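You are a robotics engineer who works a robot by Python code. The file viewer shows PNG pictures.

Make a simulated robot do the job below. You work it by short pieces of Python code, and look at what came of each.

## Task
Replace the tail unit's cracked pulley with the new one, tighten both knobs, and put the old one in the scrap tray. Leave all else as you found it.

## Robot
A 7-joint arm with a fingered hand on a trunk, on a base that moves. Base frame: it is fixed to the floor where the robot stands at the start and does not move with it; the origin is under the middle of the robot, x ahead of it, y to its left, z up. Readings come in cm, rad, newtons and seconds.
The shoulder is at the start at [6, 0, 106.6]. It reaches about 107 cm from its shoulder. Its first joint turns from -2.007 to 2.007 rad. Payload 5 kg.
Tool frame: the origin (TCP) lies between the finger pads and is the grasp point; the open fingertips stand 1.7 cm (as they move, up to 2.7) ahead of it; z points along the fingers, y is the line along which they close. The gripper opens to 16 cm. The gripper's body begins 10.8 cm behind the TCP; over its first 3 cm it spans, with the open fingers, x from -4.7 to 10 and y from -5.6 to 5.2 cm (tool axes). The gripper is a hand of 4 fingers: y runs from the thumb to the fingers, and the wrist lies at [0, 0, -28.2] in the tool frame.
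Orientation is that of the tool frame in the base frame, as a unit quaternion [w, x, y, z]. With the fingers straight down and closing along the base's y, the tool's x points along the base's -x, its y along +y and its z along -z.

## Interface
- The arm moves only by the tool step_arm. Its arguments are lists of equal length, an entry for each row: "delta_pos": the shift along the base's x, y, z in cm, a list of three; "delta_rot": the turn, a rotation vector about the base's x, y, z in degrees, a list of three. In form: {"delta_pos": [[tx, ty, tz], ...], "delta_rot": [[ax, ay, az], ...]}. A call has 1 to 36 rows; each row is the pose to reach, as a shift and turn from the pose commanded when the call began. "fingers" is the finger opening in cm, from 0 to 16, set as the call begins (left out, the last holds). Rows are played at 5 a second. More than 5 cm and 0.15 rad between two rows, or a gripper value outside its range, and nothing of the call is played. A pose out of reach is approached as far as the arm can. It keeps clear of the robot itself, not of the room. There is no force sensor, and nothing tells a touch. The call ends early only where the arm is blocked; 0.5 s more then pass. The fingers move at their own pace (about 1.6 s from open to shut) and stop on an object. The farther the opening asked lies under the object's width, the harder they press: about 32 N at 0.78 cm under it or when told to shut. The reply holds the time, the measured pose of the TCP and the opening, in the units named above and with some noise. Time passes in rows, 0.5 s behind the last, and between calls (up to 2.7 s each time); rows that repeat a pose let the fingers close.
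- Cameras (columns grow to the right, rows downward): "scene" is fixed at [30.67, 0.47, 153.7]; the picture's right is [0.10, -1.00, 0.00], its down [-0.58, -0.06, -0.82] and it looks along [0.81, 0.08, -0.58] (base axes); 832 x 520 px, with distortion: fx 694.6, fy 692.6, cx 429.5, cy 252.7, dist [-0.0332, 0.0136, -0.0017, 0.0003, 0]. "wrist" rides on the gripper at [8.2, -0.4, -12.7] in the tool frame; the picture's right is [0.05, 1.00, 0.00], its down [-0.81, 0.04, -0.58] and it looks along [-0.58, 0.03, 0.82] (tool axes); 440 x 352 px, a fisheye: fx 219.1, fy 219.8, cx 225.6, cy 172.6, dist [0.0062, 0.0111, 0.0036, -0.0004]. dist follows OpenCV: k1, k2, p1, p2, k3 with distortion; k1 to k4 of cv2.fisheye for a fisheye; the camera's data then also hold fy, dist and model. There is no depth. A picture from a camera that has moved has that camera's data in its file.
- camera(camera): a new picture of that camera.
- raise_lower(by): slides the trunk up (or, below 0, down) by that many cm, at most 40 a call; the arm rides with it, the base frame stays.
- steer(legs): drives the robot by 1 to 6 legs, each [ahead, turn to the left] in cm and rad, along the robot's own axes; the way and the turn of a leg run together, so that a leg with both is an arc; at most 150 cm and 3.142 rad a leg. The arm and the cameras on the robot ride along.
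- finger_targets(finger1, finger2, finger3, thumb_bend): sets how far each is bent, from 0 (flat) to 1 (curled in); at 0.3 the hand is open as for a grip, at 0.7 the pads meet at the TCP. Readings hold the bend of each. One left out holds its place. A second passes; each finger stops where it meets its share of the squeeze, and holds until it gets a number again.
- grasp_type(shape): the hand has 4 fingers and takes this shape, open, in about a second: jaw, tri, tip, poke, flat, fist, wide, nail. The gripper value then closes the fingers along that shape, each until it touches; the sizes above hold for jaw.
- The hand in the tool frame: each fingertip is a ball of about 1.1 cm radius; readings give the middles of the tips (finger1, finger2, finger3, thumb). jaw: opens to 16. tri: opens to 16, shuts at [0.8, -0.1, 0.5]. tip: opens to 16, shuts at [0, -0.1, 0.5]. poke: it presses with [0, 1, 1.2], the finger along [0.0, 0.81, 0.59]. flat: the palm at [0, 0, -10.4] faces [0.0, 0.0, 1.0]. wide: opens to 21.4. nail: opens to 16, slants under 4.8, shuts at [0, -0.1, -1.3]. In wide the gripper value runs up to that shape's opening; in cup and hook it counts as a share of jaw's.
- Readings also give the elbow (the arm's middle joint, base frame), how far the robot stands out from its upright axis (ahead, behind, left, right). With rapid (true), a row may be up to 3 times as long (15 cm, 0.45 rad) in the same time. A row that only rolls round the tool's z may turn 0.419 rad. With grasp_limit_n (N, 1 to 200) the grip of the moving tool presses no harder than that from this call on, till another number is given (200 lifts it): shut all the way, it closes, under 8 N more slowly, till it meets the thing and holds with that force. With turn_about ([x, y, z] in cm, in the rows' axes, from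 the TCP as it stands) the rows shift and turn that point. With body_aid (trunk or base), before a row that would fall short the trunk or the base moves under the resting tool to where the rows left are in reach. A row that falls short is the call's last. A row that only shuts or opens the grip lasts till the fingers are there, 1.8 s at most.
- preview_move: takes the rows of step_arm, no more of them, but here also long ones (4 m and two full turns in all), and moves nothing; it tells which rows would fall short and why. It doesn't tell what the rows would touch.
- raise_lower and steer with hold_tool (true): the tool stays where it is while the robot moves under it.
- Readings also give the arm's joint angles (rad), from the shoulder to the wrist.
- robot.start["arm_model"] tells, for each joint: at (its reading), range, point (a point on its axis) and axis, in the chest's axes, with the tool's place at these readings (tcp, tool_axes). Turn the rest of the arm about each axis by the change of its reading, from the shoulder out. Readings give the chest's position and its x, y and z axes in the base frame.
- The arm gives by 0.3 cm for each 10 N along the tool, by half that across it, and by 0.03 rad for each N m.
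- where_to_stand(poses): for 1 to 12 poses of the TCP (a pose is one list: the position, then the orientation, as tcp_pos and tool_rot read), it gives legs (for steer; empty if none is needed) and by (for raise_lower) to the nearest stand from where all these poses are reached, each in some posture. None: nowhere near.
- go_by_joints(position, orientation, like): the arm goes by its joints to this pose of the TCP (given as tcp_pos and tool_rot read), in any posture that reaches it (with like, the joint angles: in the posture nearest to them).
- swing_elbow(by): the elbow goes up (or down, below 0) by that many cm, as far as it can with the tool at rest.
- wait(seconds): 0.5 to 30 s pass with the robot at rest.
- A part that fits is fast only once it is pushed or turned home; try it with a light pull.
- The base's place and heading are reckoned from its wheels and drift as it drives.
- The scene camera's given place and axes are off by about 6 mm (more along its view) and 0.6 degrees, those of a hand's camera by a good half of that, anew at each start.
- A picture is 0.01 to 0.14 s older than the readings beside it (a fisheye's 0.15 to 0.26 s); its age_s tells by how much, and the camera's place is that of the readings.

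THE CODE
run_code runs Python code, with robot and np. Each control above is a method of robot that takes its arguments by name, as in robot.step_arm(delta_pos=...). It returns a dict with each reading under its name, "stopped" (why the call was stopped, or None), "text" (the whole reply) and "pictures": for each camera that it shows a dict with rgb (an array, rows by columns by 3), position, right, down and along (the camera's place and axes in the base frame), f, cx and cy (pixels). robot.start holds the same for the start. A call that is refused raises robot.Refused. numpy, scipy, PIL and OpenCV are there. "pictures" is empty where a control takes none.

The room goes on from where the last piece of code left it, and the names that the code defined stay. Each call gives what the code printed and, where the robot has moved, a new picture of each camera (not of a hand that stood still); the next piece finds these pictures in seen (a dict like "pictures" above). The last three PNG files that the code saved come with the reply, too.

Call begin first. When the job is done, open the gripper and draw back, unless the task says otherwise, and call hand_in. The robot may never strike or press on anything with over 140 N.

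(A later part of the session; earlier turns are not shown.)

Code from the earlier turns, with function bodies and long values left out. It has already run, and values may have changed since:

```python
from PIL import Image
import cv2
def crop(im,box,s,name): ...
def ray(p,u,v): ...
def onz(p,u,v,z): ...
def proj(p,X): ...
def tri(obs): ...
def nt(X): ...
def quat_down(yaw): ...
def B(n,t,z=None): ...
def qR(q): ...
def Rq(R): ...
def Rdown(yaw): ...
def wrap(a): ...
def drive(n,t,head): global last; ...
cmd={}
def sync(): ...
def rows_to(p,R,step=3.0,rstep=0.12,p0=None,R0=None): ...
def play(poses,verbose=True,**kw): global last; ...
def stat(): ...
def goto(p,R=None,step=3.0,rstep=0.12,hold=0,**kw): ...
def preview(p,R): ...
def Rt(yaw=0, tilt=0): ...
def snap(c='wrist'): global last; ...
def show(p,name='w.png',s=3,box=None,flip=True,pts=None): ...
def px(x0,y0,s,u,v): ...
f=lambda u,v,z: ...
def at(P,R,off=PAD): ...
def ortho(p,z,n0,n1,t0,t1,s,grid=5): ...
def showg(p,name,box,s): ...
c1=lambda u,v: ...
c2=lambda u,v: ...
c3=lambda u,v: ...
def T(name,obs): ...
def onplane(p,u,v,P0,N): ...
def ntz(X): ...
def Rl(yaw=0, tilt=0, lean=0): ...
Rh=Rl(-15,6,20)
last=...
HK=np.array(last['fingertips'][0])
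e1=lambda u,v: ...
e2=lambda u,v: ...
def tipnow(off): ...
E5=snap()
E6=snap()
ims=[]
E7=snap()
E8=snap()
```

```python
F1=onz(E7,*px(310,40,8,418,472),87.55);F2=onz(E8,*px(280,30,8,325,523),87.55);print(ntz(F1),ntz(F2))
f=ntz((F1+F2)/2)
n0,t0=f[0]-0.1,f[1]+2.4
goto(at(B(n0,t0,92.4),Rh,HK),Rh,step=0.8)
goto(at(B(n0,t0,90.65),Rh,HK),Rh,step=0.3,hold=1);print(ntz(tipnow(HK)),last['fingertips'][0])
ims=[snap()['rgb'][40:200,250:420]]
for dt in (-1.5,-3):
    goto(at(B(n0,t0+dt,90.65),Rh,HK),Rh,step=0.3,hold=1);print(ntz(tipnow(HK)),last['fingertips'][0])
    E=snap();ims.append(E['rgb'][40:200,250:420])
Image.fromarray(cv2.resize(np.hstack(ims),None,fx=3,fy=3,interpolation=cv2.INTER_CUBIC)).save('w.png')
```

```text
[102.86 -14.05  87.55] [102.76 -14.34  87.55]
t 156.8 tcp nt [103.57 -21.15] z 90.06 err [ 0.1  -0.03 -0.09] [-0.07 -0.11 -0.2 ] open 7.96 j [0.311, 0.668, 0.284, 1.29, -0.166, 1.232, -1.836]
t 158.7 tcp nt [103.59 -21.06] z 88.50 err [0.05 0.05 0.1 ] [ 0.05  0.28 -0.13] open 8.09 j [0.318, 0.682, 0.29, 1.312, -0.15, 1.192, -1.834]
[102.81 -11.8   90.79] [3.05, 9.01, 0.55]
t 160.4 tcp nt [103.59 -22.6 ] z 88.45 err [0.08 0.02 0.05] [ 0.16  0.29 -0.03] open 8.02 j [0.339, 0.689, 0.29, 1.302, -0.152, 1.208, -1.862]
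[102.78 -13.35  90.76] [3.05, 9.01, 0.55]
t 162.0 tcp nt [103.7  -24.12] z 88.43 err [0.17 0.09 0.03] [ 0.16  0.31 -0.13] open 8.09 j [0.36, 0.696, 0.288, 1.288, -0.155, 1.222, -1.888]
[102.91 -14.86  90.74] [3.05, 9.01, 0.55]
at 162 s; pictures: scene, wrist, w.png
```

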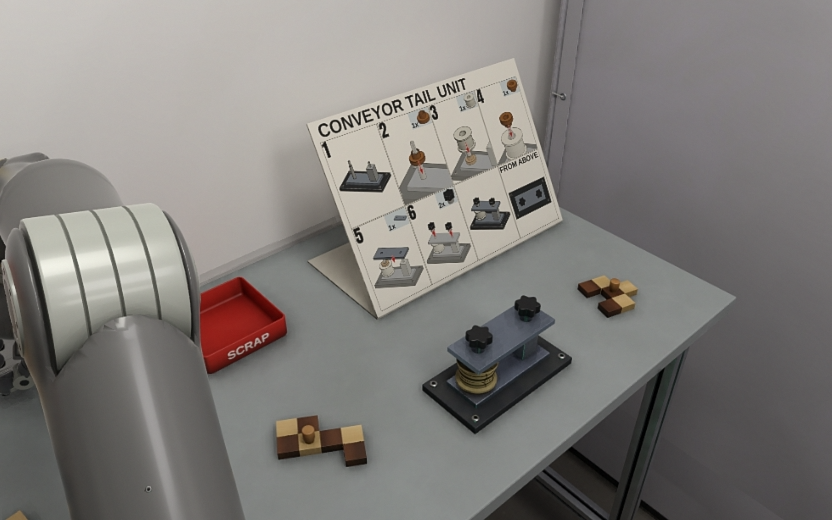

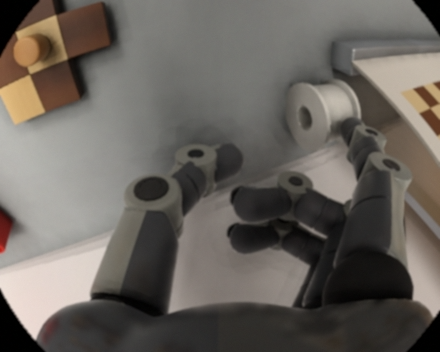

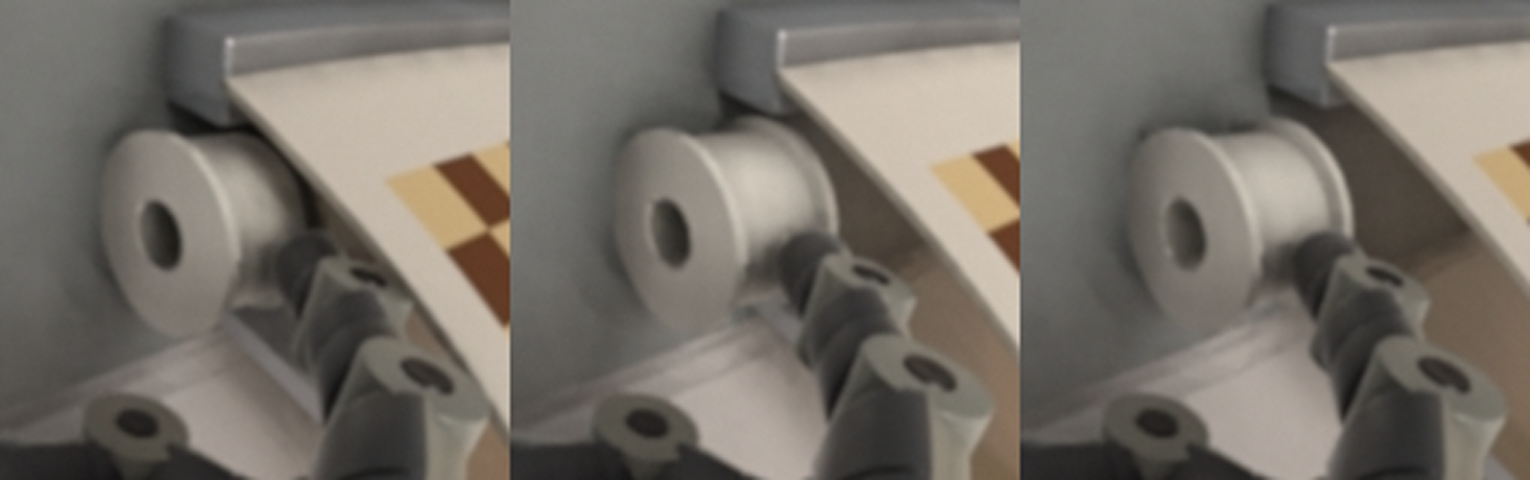

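```python
goto(at(B(n0,t0-6.5,90.65),Rh,HK),Rh,step=0.3,hold=1);print(ntz(tipnow(HK)))
E9=snap()
Rh2=Rl(-10,4,8)
goto(at(B(n0,t0-6.5,92),Rh,HK),Rh,step=0.3)
goto(at(B(n0,t0-7.3,92),Rh2,HK),Rh2,rstep=0.06,hold=1)
E10=snap()
show(E9,'e1.png',8,(260,60,380,180));show(E10,'e2.png',8,(260,40,380,160))
```

```text
t 165.1 tcp nt [103.64 -27.65] z 88.46 err [0.15 0.02 0.06] [ 0.16  0.31 -0.13] open 7.98 j [0.405, 0.716, 0.286, 1.253, -0.169, 1.264, -1.948]
[102.85 -18.4   90.77]
t 166.5 tcp nt [103.73 -27.7 ] z 89.75 err [0.25 0.06 0.  ] [-0.07 -0.13 -0.09] open 7.97 j [0.401, 0.703, 0.283, 1.239, -0.183, 1.292, -1.948]
t 167.7 tcp nt [104.23 -28.65] z 91.53 err [0.19 0.06 0.02] [-0.06  0.14  0.07] open 7.99 j [0.265, 0.749, 0.194, 1.063, -0.433, 1.504, -1.965]
at 168 s; pictures: scene, wrist, e1.png, e2.png
```

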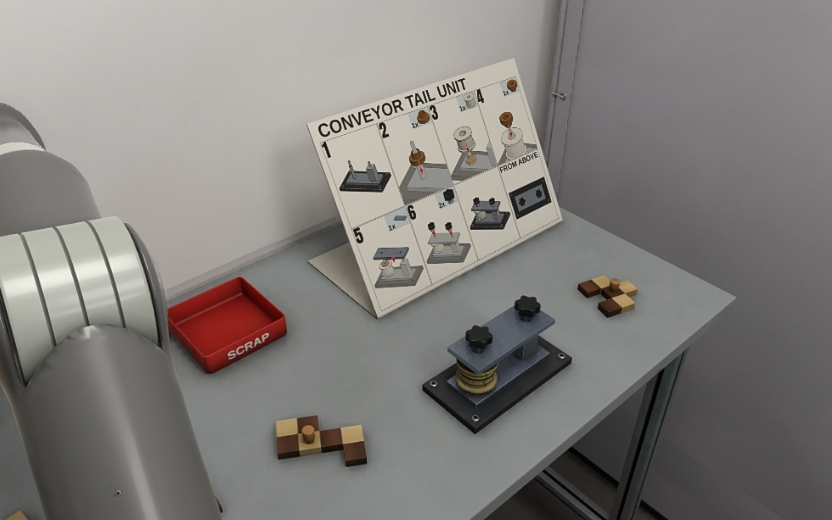

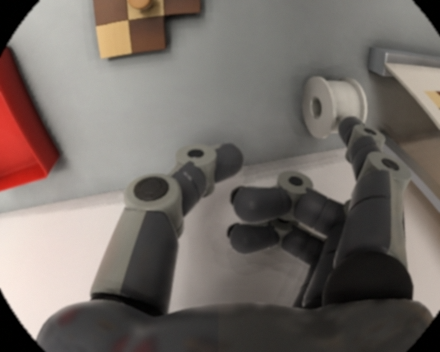

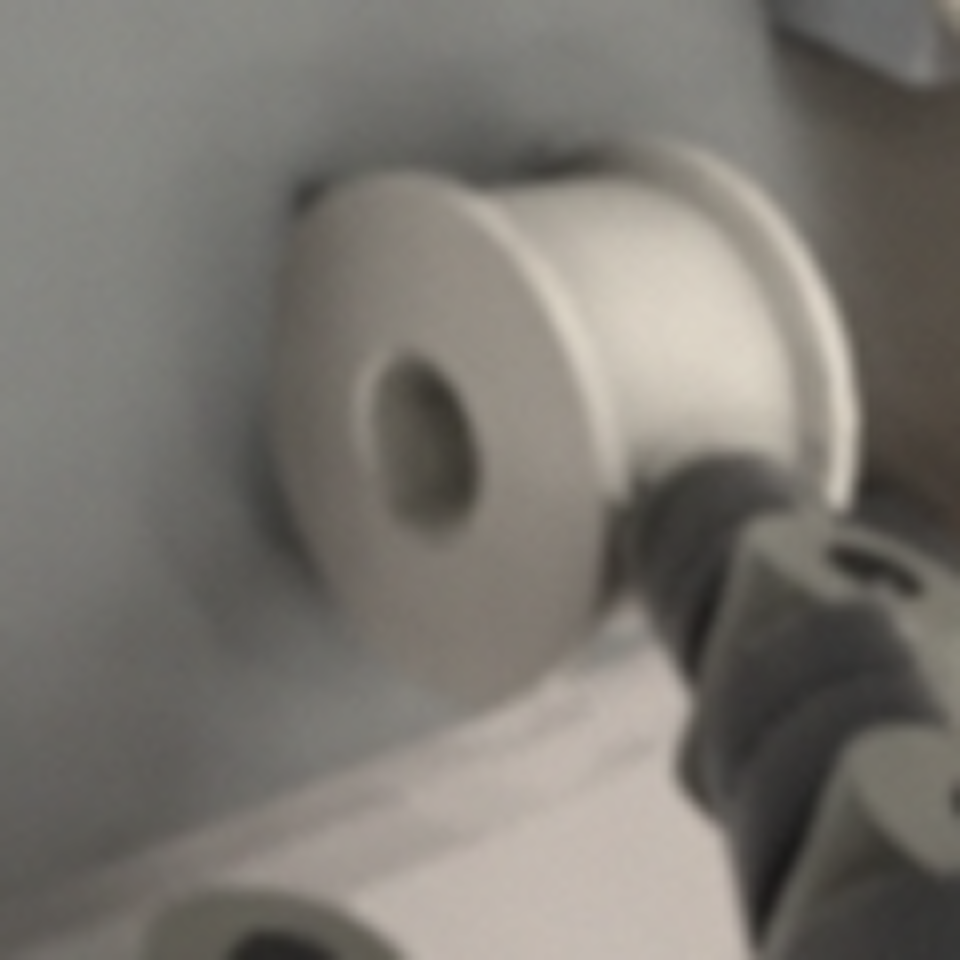

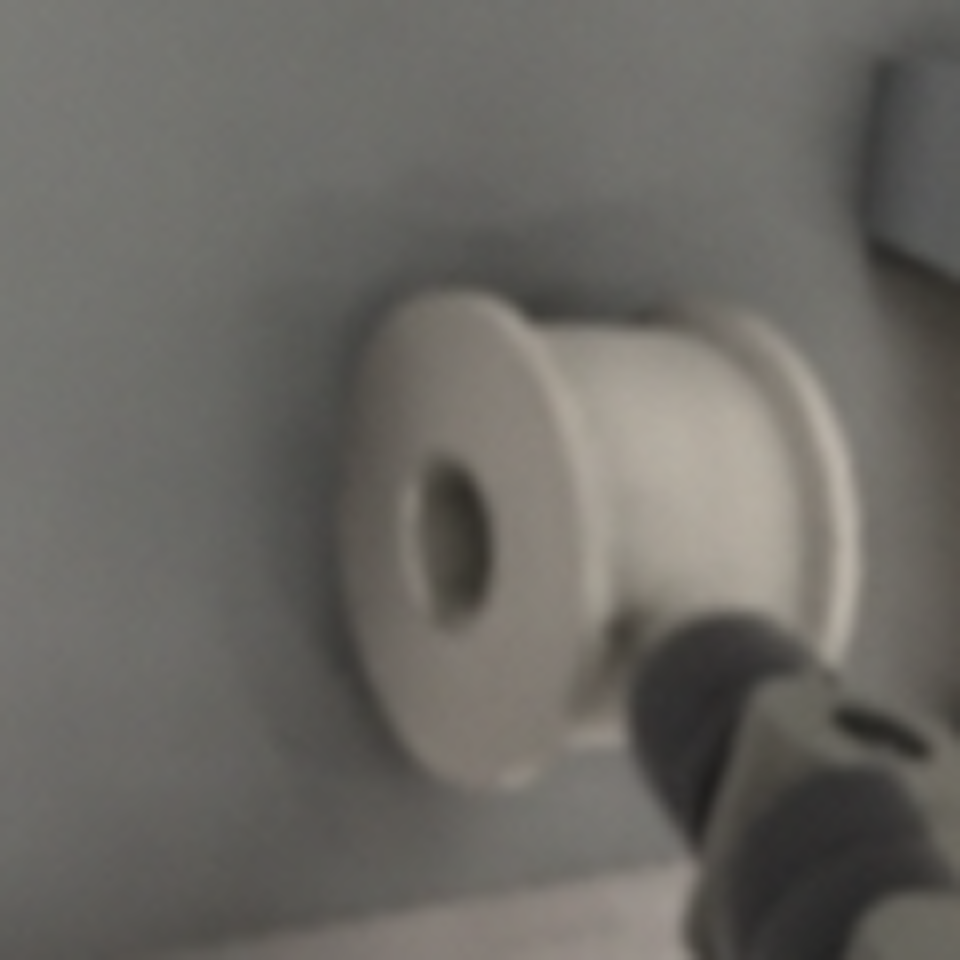

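```python
F1=onz(E9,*px(260,60,8,418,445),87.55);F2=onz(E10,*px(260,40,8,447,542),87.55);print(ntz(F1),ntz(F2))
f=ntz(F2); n0=f[0]-0.15; tp=f[1]
def arc(th):
    th=np.radians(th); return at(B(n0,tp+1.3*np.cos(th)-5.92*np.sin(th),84.9+1.3*np.sin(th)+5.92*np.cos(th)),Rh2,HK)
goto(arc(0)+B(0,0.15,1),Rh2,step=0.5)
goto(arc(0)+B(0,0.15,0),Rh2,step=0.3)
ims=[]
play([(arc(a),Rh2) for a in np.arange(0,25.1,2.5)]);ims.append(snap()['rgb'][40:200,250:420])
play([(arc(a),Rh2) for a in np.arange(27.5,45.1,2.5)]);ims.append(snap()['rgb'][40:200,250:420])
Image.fromarray(cv2.resize(np.hstack(ims),None,fx=4,fy=4,interpolation=cv2.INTER_CUBIC)).save('w.png')
```

```text
[103.1  -19.64  87.55] [103.05 -19.79  87.55]
t 168.5 tcp nt [104.45 -27.92] z 91.42 err [0.23 0.06 0.09] [-0.32  0.18  0.08] open 7.99 j [0.255, 0.75, 0.194, 1.065, -0.431, 1.497, -1.951]
t 169.5 tcp nt [104.46 -27.9 ] z 90.46 err [0.22 0.08 0.13] [-0.13 -0.01  0.21] open 7.99 j [0.257, 0.757, 0.195, 1.079, -0.424, 1.471, -1.943]
t 172.1 tcp nt [104.42 -30.69] z 90.37 err [0.2  0.04 0.05] [-0.13 -0.01  0.21] open 8.19 j [0.293, 0.77, 0.192, 1.052, -0.428, 1.494, -1.993]
t 174.4 tcp nt [104.31 -32.57] z 89.52 err [0.08 0.01 0.01] [ 0.05  0.19 -0.03] open 7.81 j [0.319, 0.789, 0.19, 1.044, -0.424, 1.489, -2.019]
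at 175 s; pictures: scene, wrist, w.png
```

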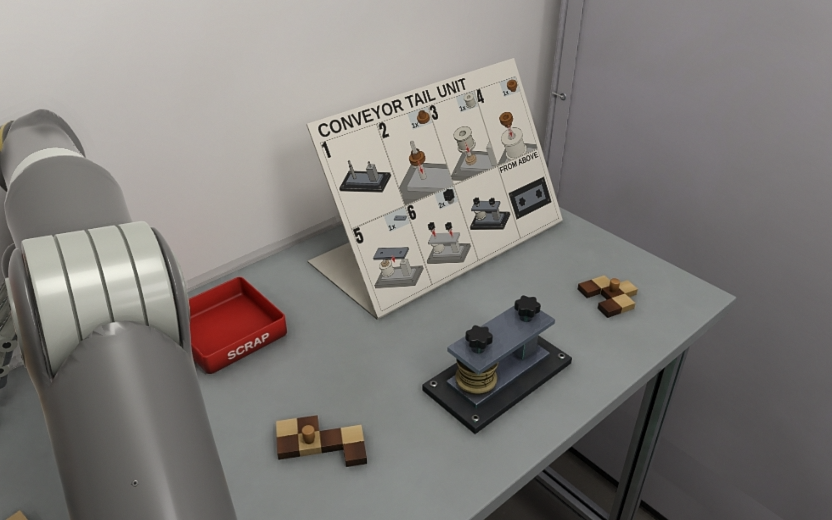

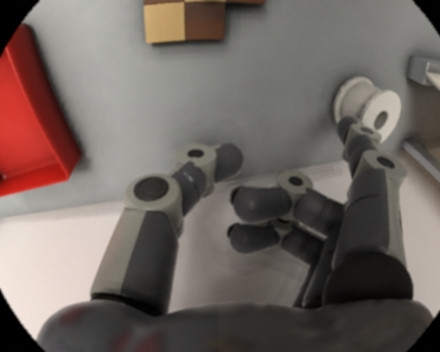

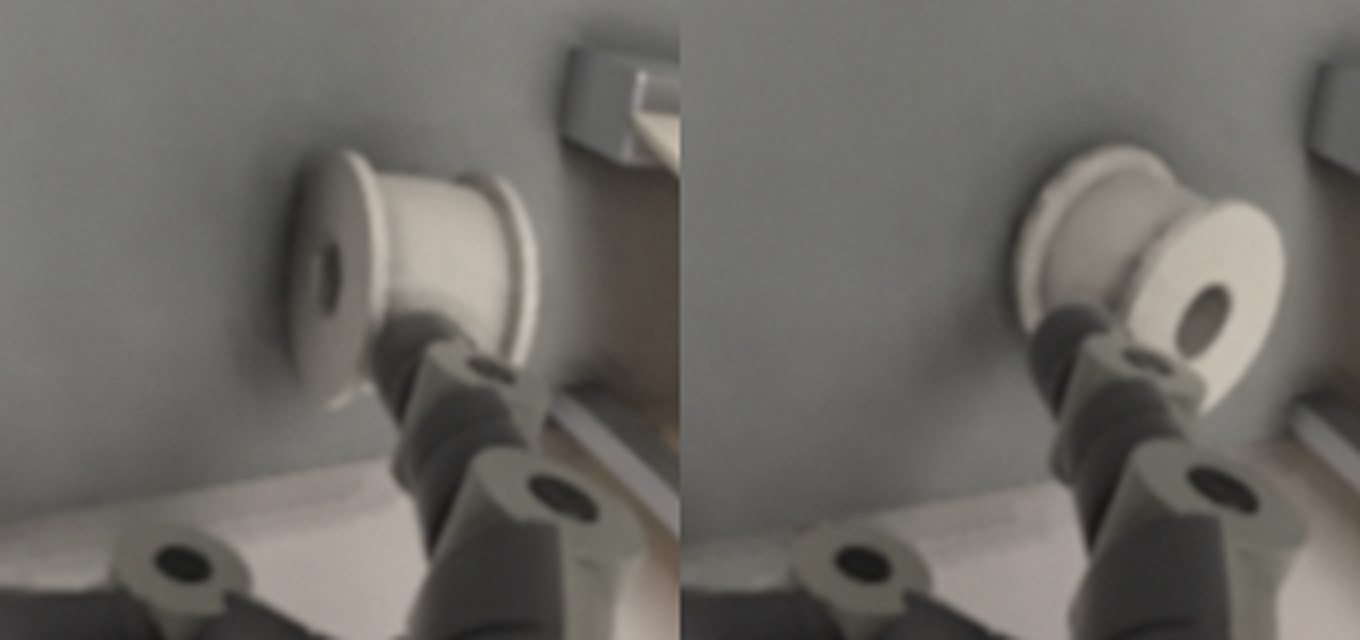

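```python
play([(arc(a),Rh2) for a in np.arange(47.5,55.1,2.5)])
goto(cmd['p']+B(0,-2.8,0),step=0.2)
goto(cmd['p']+B(0,-0.5,5),step=1)
goto(B(95,-24,100),Rt(0,5))
last=robot.grasp_type(shape='jaw');last=robot.wait(seconds=1.5);print(last['fingertips'])
G1=snap()
goto(B(100,-23,95),Rt(0,0),fingers=10,hold=3)
G2=snap();show(G1,'g1.png',8,(180,90,280,190));show(G2,'g2.png',8,(170,80,270,180))
```

```text
t 175.7 tcp nt [104.3  -33.42] z 88.98 err [ 0.08 -0.    0.11] [-0.06  0.14  0.07] open 8.0 j [0.33, 0.796, 0.19, 1.047, -0.421, 1.475, -2.026]
t 179.1 tcp nt [104.44 -36.22] z 88.89 err [0.18 0.09 0.02] [-0.02  0.03  0.21] open 8.0 j [0.363, 0.82, 0.185, 1.002, -0.431, 1.508, -2.079]
t 180.8 tcp nt [104.47 -36.6 ] z 93.88 err [0.11 0.2  0.01] [-0.03  0.04  0.06] open 8.0 j [0.356, 0.808, 0.175, 0.895, -0.483, 1.66, -2.14]
t 182.6 tcp nt [ 95.14 -24.  ] z 99.91 err [ 0.1   0.1  -0.09] [ 0.03 -0.1  -0.14] open 8.0 j [0.204, 0.419, 0.216, 1.375, -0.531, 1.504, -1.986]
[[3.06, 8.96, 0.69], [-0.04, 9.02, 0.64], [-2.94, 9.02, 0.54], [0.01, -9.31, 0.47]]
t 186.6 tcp nt [100.13 -23.06] z 94.84 err [ 0.13  0.05 -0.16] [0.   0.   0.07] open 9.96 j [0.145, 0.653, 0.199, 1.131, -0.613, 1.635, -2.018]
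at 187 s; pictures: scene, wrist, g1.png, g2.png
```

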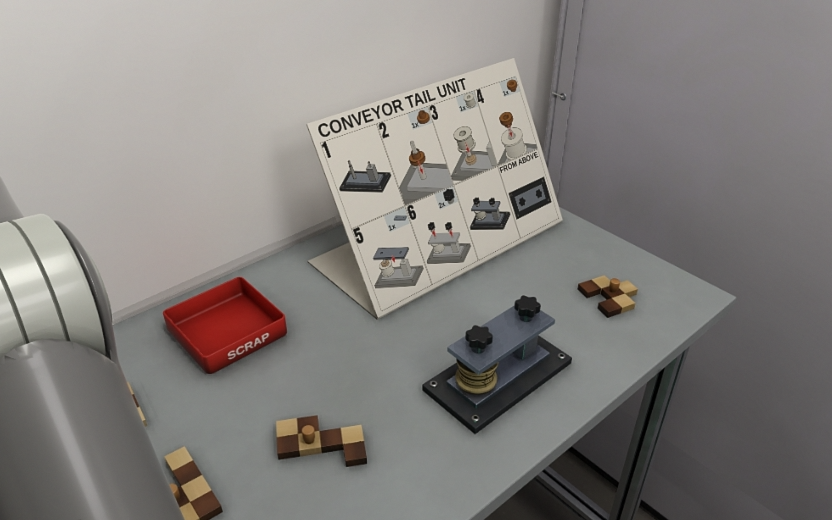

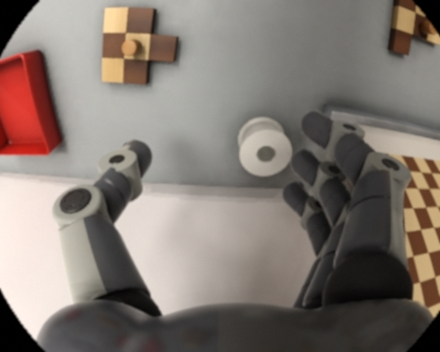

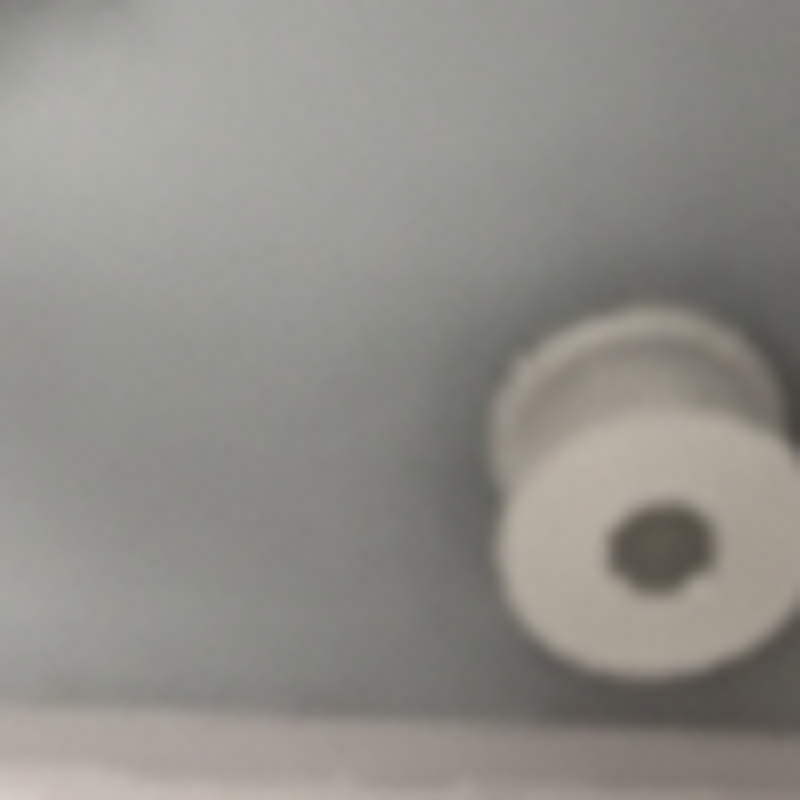

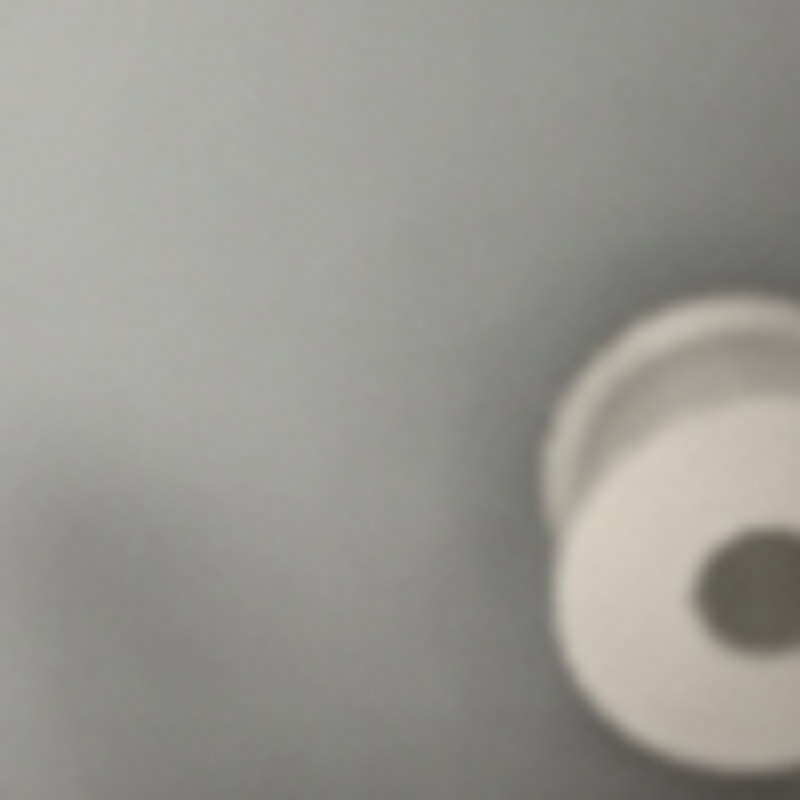

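```python
Xp=T('top',[(G1,*px(180,90,8,661,547)),(G2,*px(170,80,8,765,592))])
p=ntz(onz(G2,*px(170,80,8,765,592),88.88));print(p)
R0=Rt(0,0)
ct=p[1]+4.6-8.0
goto(B(p[0]+1.2,ct,93),R0,fingers=14,hold=2)
goto(B(p[0]+1.2,ct,89),R0,step=1)
G3=snap();show(G3,'w.png',3)
print(last['fingertips'])
```

```text
top [102.98 -19.07] z 88.44 [0.07 0.07]
[102.72 -19.25  88.88]
t 187.7 tcp nt [104.04 -22.62] z 92.82 err [ 0.07  0.1  -0.18] [0.   0.   0.07] open 14.03 j [0.11, 0.796, 0.183, 0.934, -0.653, 1.707, -2.047]
t 188.8 tcp nt [103.98 -22.7 ] z 89.02 err [0.08 0.   0.02] [0.   0.   0.02] open 14.04 j [0.12, 0.81, 0.194, 1.012, -0.614, 1.588, -1.99]
[[3.02, 8.02, 0.67], [0.03, 8.03, 0.7], [-3.0, 8.01, 0.63], [-0.01, -8.28, 0.47]]
at 189 s; pictures: scene, wrist, w.png
```

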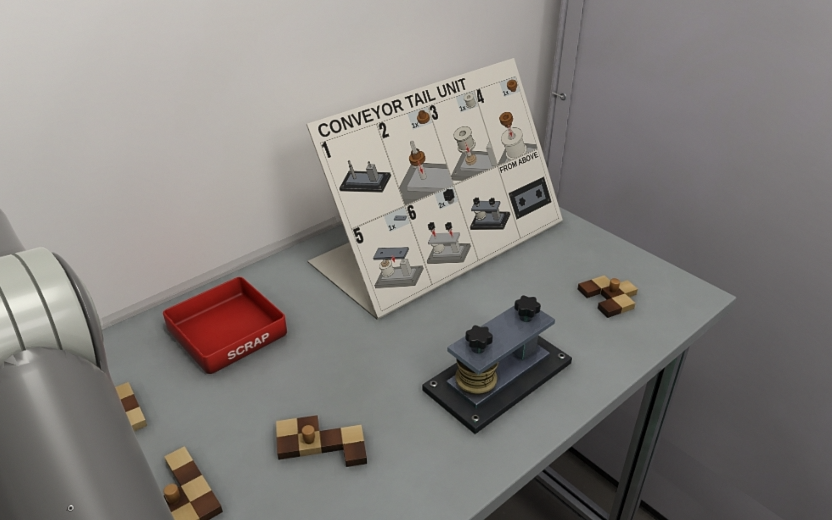

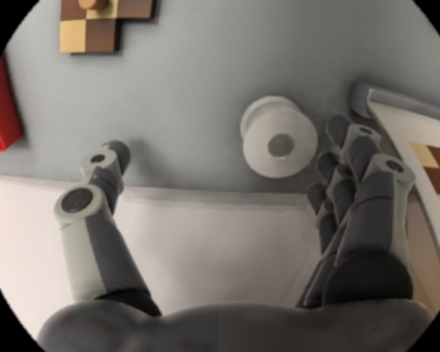

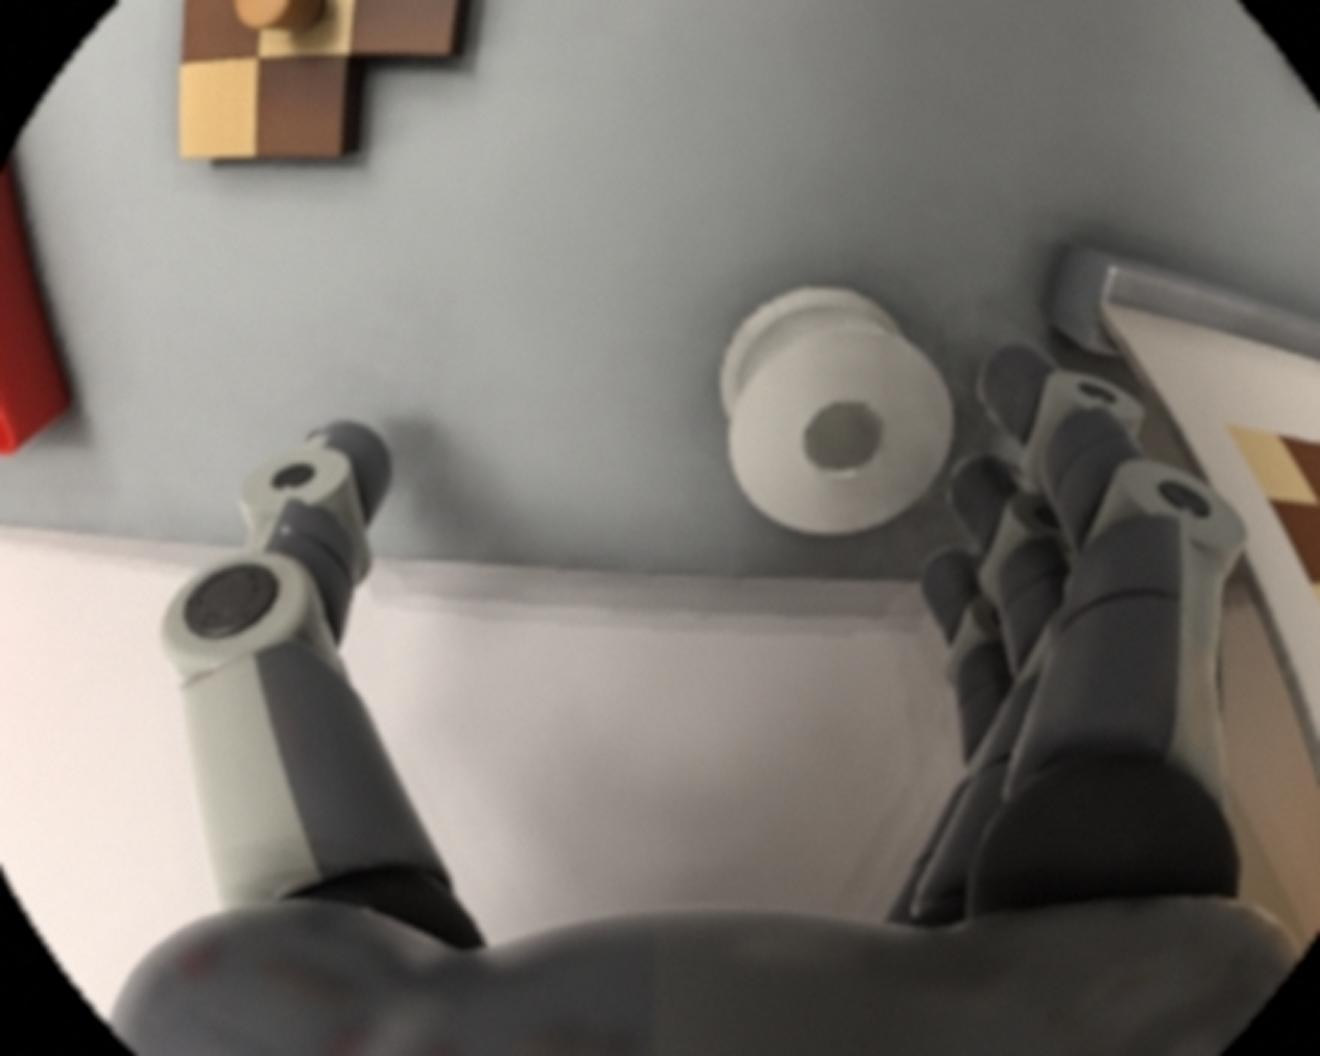

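```python
goto(B(p[0]+1.3,ct,87.35),R0,step=0.6)
goto(B(p[0]+1.3,ct-6,87.35),R0,step=0.4)
goto(B(p[0]+1.3,ct-4.5,87.35),R0,step=0.5)
G4=snap()
goto(B(p[0],ct-4.5,92),R0,step=1)
goto(B(p[0],p[1]-4.8,92),R0,fingers=9,hold=2)
G5=snap()
show(G4,'g1.png',8,(230,100,350,220));show(G5,'g2.png',8,(170,80,290,200))
```

```text
t 189.7 tcp nt [104.09 -22.65] z 87.36 err [0.05 0.05 0.01] [0.   0.   0.02] open 14.04 j [0.122, 0.822, 0.197, 1.033, -0.604, 1.546, -1.969]
t 193.4 tcp nt [104.14 -28.81] z 87.40 err [ 0.19 -0.03  0.05] [0.   0.   0.02] open 14.04 j [0.202, 0.834, 0.188, 1.009, -0.602, 1.559, -2.065]
t 194.4 tcp nt [104.11 -27.22] z 87.43 err [0.12 0.01 0.08] [0.   0.   0.07] open 14.04 j [0.183, 0.829, 0.19, 1.019, -0.602, 1.555, -2.04]
t 195.8 tcp nt [102.75 -27.19] z 92.03 err [ 0.05 -0.01  0.03] [0.   0.   0.07] open 14.04 j [0.185, 0.761, 0.187, 1.019, -0.621, 1.637, -2.08]
t 197.1 tcp nt [102.81 -24.1 ] z 91.98 err [ 0.1   0.03 -0.02] [0.   0.   0.07] open 9.41 j [0.143, 0.754, 0.19, 1.03, -0.623, 1.634, -2.032]
at 197 s; pictures: scene, wrist, g1.png, g2.png
```

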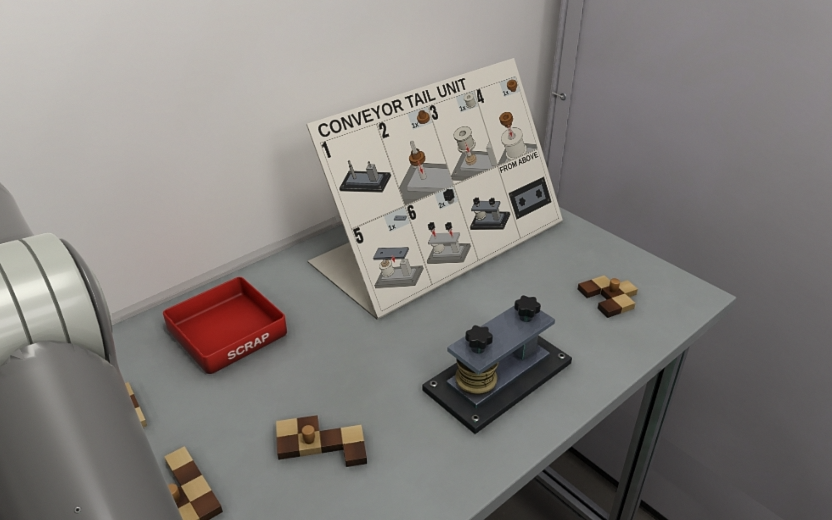

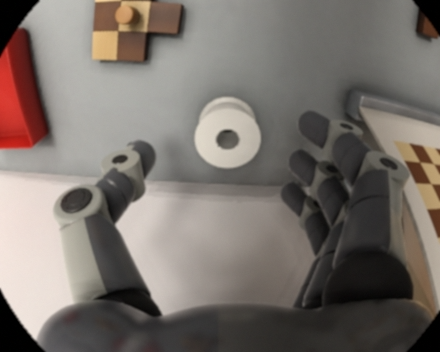

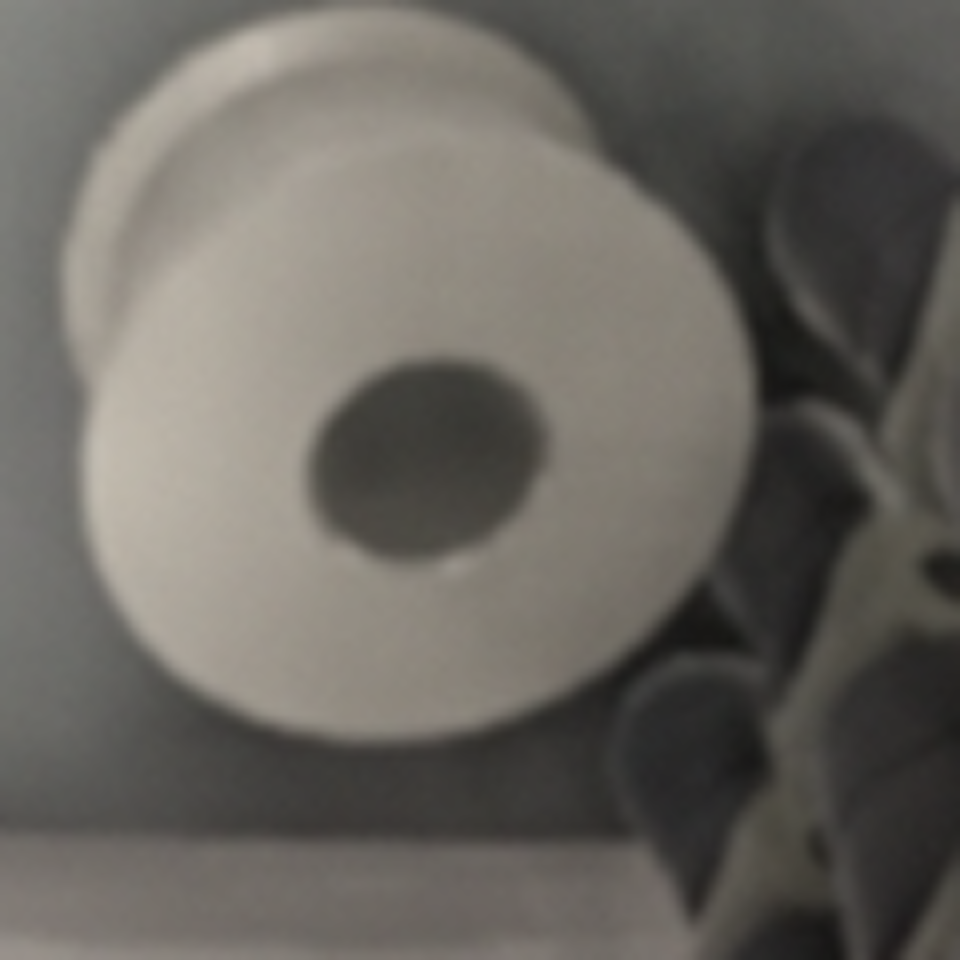

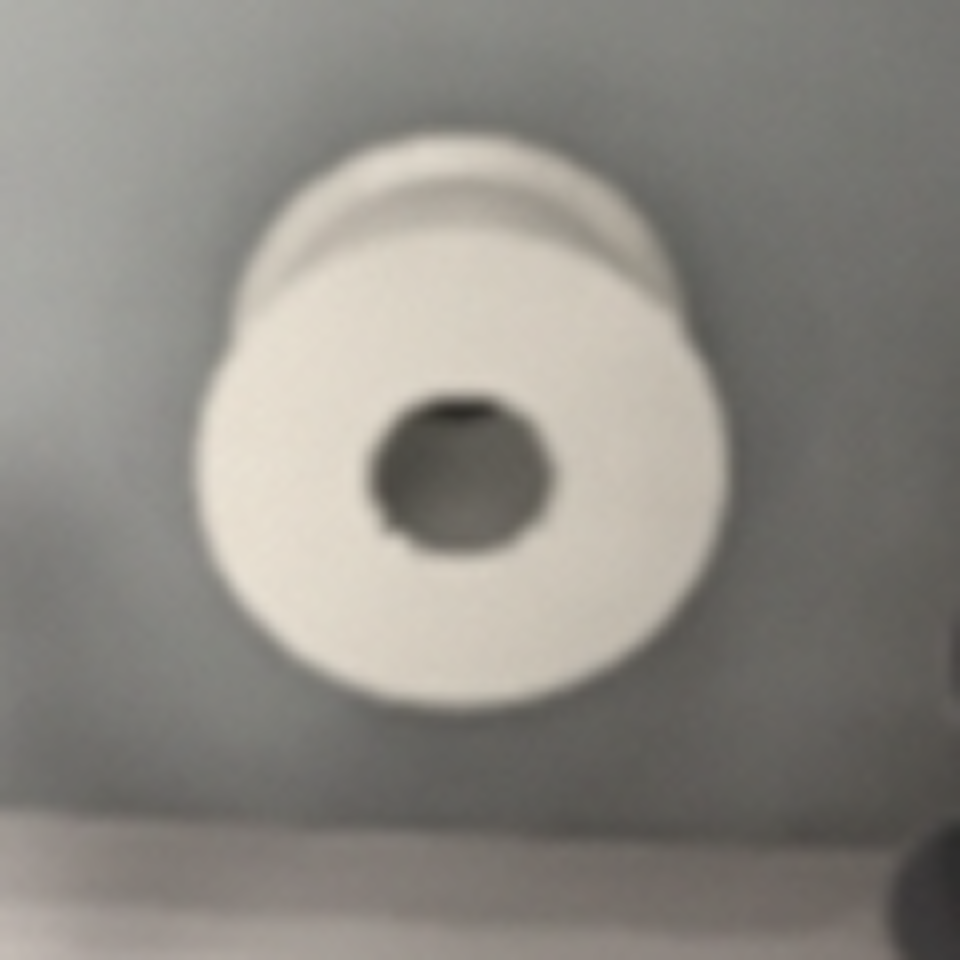

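```python
Xp=T('top',[(G4,*px(230,100,8,427,460)),(G5,*px(170,80,8,462,474))])
print(ntz(onz(G4,*px(230,100,8,427,460),88.8)),ntz(onz(G5,*px(170,80,8,462,474),88.8)))
G=np.array([Xp[0],Xp[1],86.95])
goto(at(G,R0),R0,step=1,fingers=8,hold=1)
H0=snap()
goto(cmd['p'],fingers=0,grasp_limit_n=12,hold=6);print(last['fingertips'])
last=robot.wait(seconds=1);print(last['fingertips'])
H1=snap()
goto(cmd['p']+[0,0,0.6],step=0.3);print(last['fingertips'])
last=robot.wait(seconds=4);print(last['fingertips'])
H2=snap()
Image.fromarray(cv2.resize(np.hstack([h['rgb'][80:240,150:320] for h in (H0,H1,H2)]),None,fx=3,fy=3,interpolation=cv2.INTER_CUBIC)).save('w.png')
```

```text
top [102.2  -24.07] z 89.47 [0.09 0.09]
[102.49 -23.83  88.8 ] [102.64 -24.07  88.8 ]
t 198.5 tcp nt [102.47 -24.08] z 87.58 err [0.22 0.16 0.08] [0.   0.   0.02] open 7.92 j [0.155, 0.764, 0.201, 1.129, -0.579, 1.497, -1.965]
t 201.6 tcp nt [102.47 -24.06] z 87.59 err [0.21 0.17 0.09] [0.   0.   0.07] open 2.96 j [0.155, 0.764, 0.201, 1.129, -0.579, 1.496, -1.965]
[[2.98, 0.54, 0.49], [0.02, 3.18, 0.59], [-3.04, 1.64, 0.65], [-0.07, -3.25, 0.29]]
[[2.96, 0.47, 0.43], [0.02, 3.18, 0.59], [-3.03, 1.65, 0.7], [0.01, -3.2, 0.5]]
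t 203.2 tcp nt [102.43 -24.05] z 88.08 err [ 0.18  0.15 -0.02] [0.   0.   0.02] open 2.91 j [0.154, 0.761, 0.199, 1.121, -0.585, 1.511, -1.972]
[[2.96, 0.47, 0.43], [0.02, 3.18, 0.59], [-3.03, 1.65, 0.7], [0.01, -3.2, 0.5]]
[[2.96, 0.47, 0.43], [0.02, 3.18, 0.59], [-3.03, 1.65, 0.7], [0.01, -3.2, 0.5]]
at 207 s; pictures: scene, wrist, w.png
```

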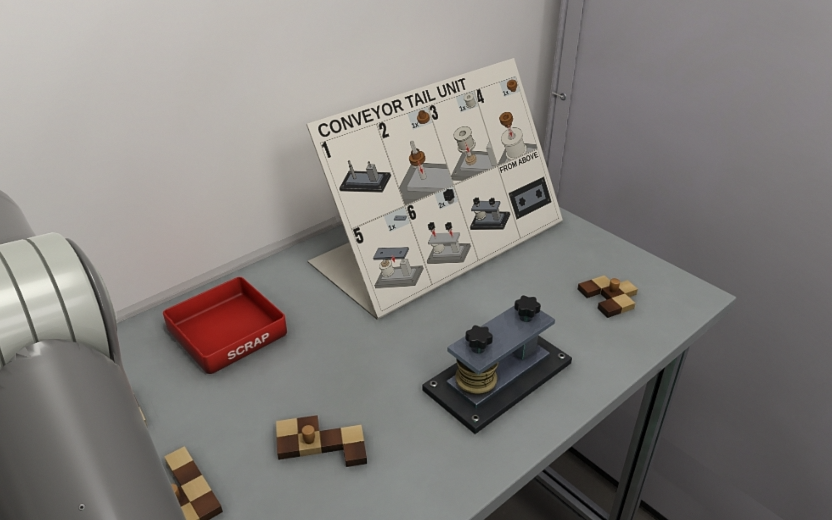

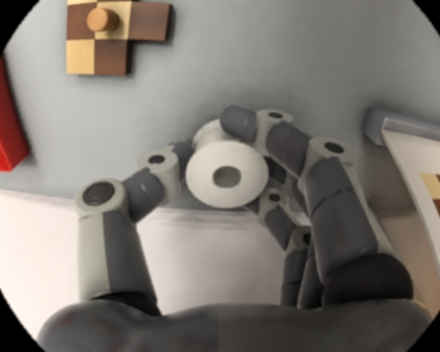

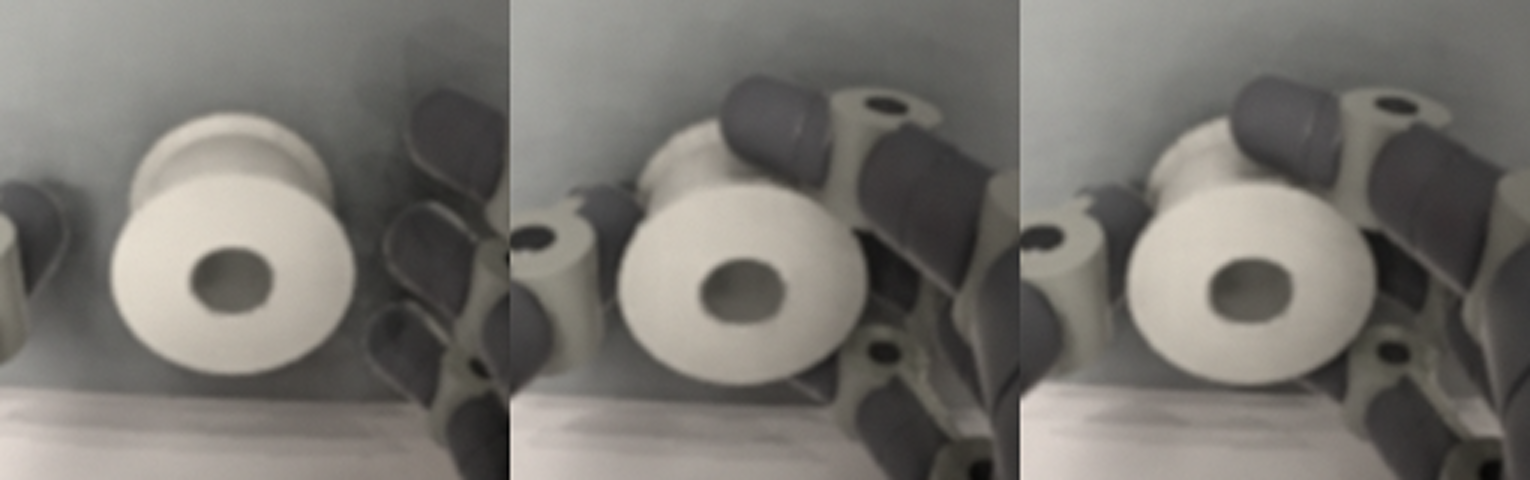

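```python
zrest=87.5
goto(cmd['p']+[0,0,5.5],step=1);print(last['fingertips'])
goto(B(85,-23,93.5),step=1.5);print(last['fingertips'])
goto(B(63,-25,93.5),step=1.5);print(last['fingertips'])
goto(B(60,-44,91),step=1.5);print(last['fingertips'])
```

```text
t 208.9 tcp nt [102.33 -24.07] z 93.53 err [ 0.12  0.06 -0.07] [0.   0.   0.07] open 2.91 j [0.143, 0.731, 0.19, 1.031, -0.63, 1.662, -2.047]
[[2.96, 0.47, 0.43], [0.02, 3.18, 0.59], [-3.03, 1.65, 0.7], [0.01, -3.2, 0.5]]
t 211.8 tcp nt [ 85.17 -23.07] z 93.49 err [ 0.17  0.07 -0.01] [ 0.05 -0.11  0.07] open 2.91 j [0.237, 0.26, 0.234, 1.766, -0.436, 1.321, -1.918]
[[2.96, 0.47, 0.43], [0.02, 3.18, 0.59], [-2.98, 1.62, 0.55], [0.01, -3.2, 0.5]]
t 218.4 tcp nt [ 63.05 -25.07] z 93.58 err [ 0.09 -0.01  0.08] [ 0.2  -0.17  0.02] open 2.92 j [1.649, 1.012, 2.145, 2.365, -1.375, 1.831, -1.281]
[[2.96, 0.47, 0.43], [0.09, 3.09, 0.6], [-2.92, 1.61, 0.57], [-0.03, -3.28, 0.44]]
t 221.5 tcp nt [ 60.12 -44.05] z 91.00 err [0.12 0.05 0.  ] [-0.05  0.11  0.07] open 2.93 j [1.962, 1.299, 2.046, 2.271, -1.799, 2.157, -1.897]
[[2.96, 0.47, 0.43], [0.09, 3.09, 0.6], [-2.92, 1.61, 0.57], [-0.03, -3.28, 0.44]]
at 221 s; pictures: scene, wrist
```

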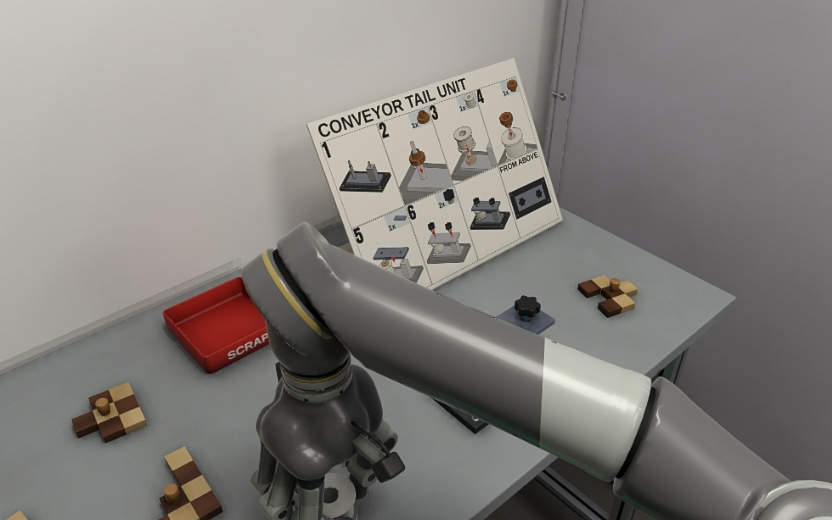

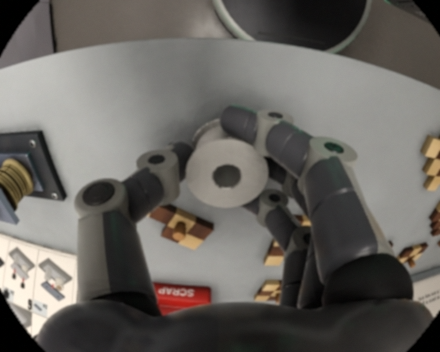

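```python
print(last['elbow'],ntz(np.array(last['elbow'])),last['stands out'])
goto(B(60,-45,88.3),step=1)
goto(B(60,-45,87.5),step=0.2,hold=1)
goto(cmd['p'],fingers=8,hold=6)
goto(B(60,-45,94),step=1.5)
K0=snap()
goto(B(66,-42,104),step=2)
print(last['elbow'],ntz(np.array(last['elbow'])),last['stands out'])
show(K0,'w.png',3)
```

```text
[57.65, -22.01, 110.8] [ 23.99 -56.86 110.8 ] [37.6, 30.2, 34.5, 43.8]
t 222.5 tcp nt [ 59.99 -45.05] z 88.30 err [ 0.03 -0.05  0.  ] [-0.04  0.11  0.02] open 2.9 j [1.958, 1.372, 1.995, 2.297, -1.892, 2.169, -1.906]
t 223.6 tcp nt [ 60.08 -45.06] z 87.52 err [0.1  0.02 0.02] [-0.15  0.06  0.07] open 2.92 j [1.96, 1.379, 1.977, 2.306, -1.899, 2.155, -1.895]
t 226.1 tcp nt [ 60.09 -45.06] z 87.50 err [0.11 0.02 0.  ] [-0.15  0.06  0.07] open 7.98 j [1.96, 1.379, 1.977, 2.307, -1.899, 2.155, -1.895]
t 227.5 tcp nt [ 60.16 -44.95] z 94.02 err [0.08 0.15 0.02] [-0.15  0.06  0.07] open 7.98 j [1.963, 1.274, 2.091, 2.211, -1.808, 2.231, -1.976]
t 229.3 tcp nt [ 66.19 -42.16] z 104.06 err [0.24 0.02 0.06] [-0.15  0.06  0.07] open 7.98 j [1.775, 1.072, 2.143, 1.937, -1.747, 2.349, -2.028]
[60.94, -15.01, 119.01] [ 31.32 -54.39 119.01] [44.0, 30.2, 34.5, 41.5]
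at 229 s; pictures: scene, wrist, w.png
```

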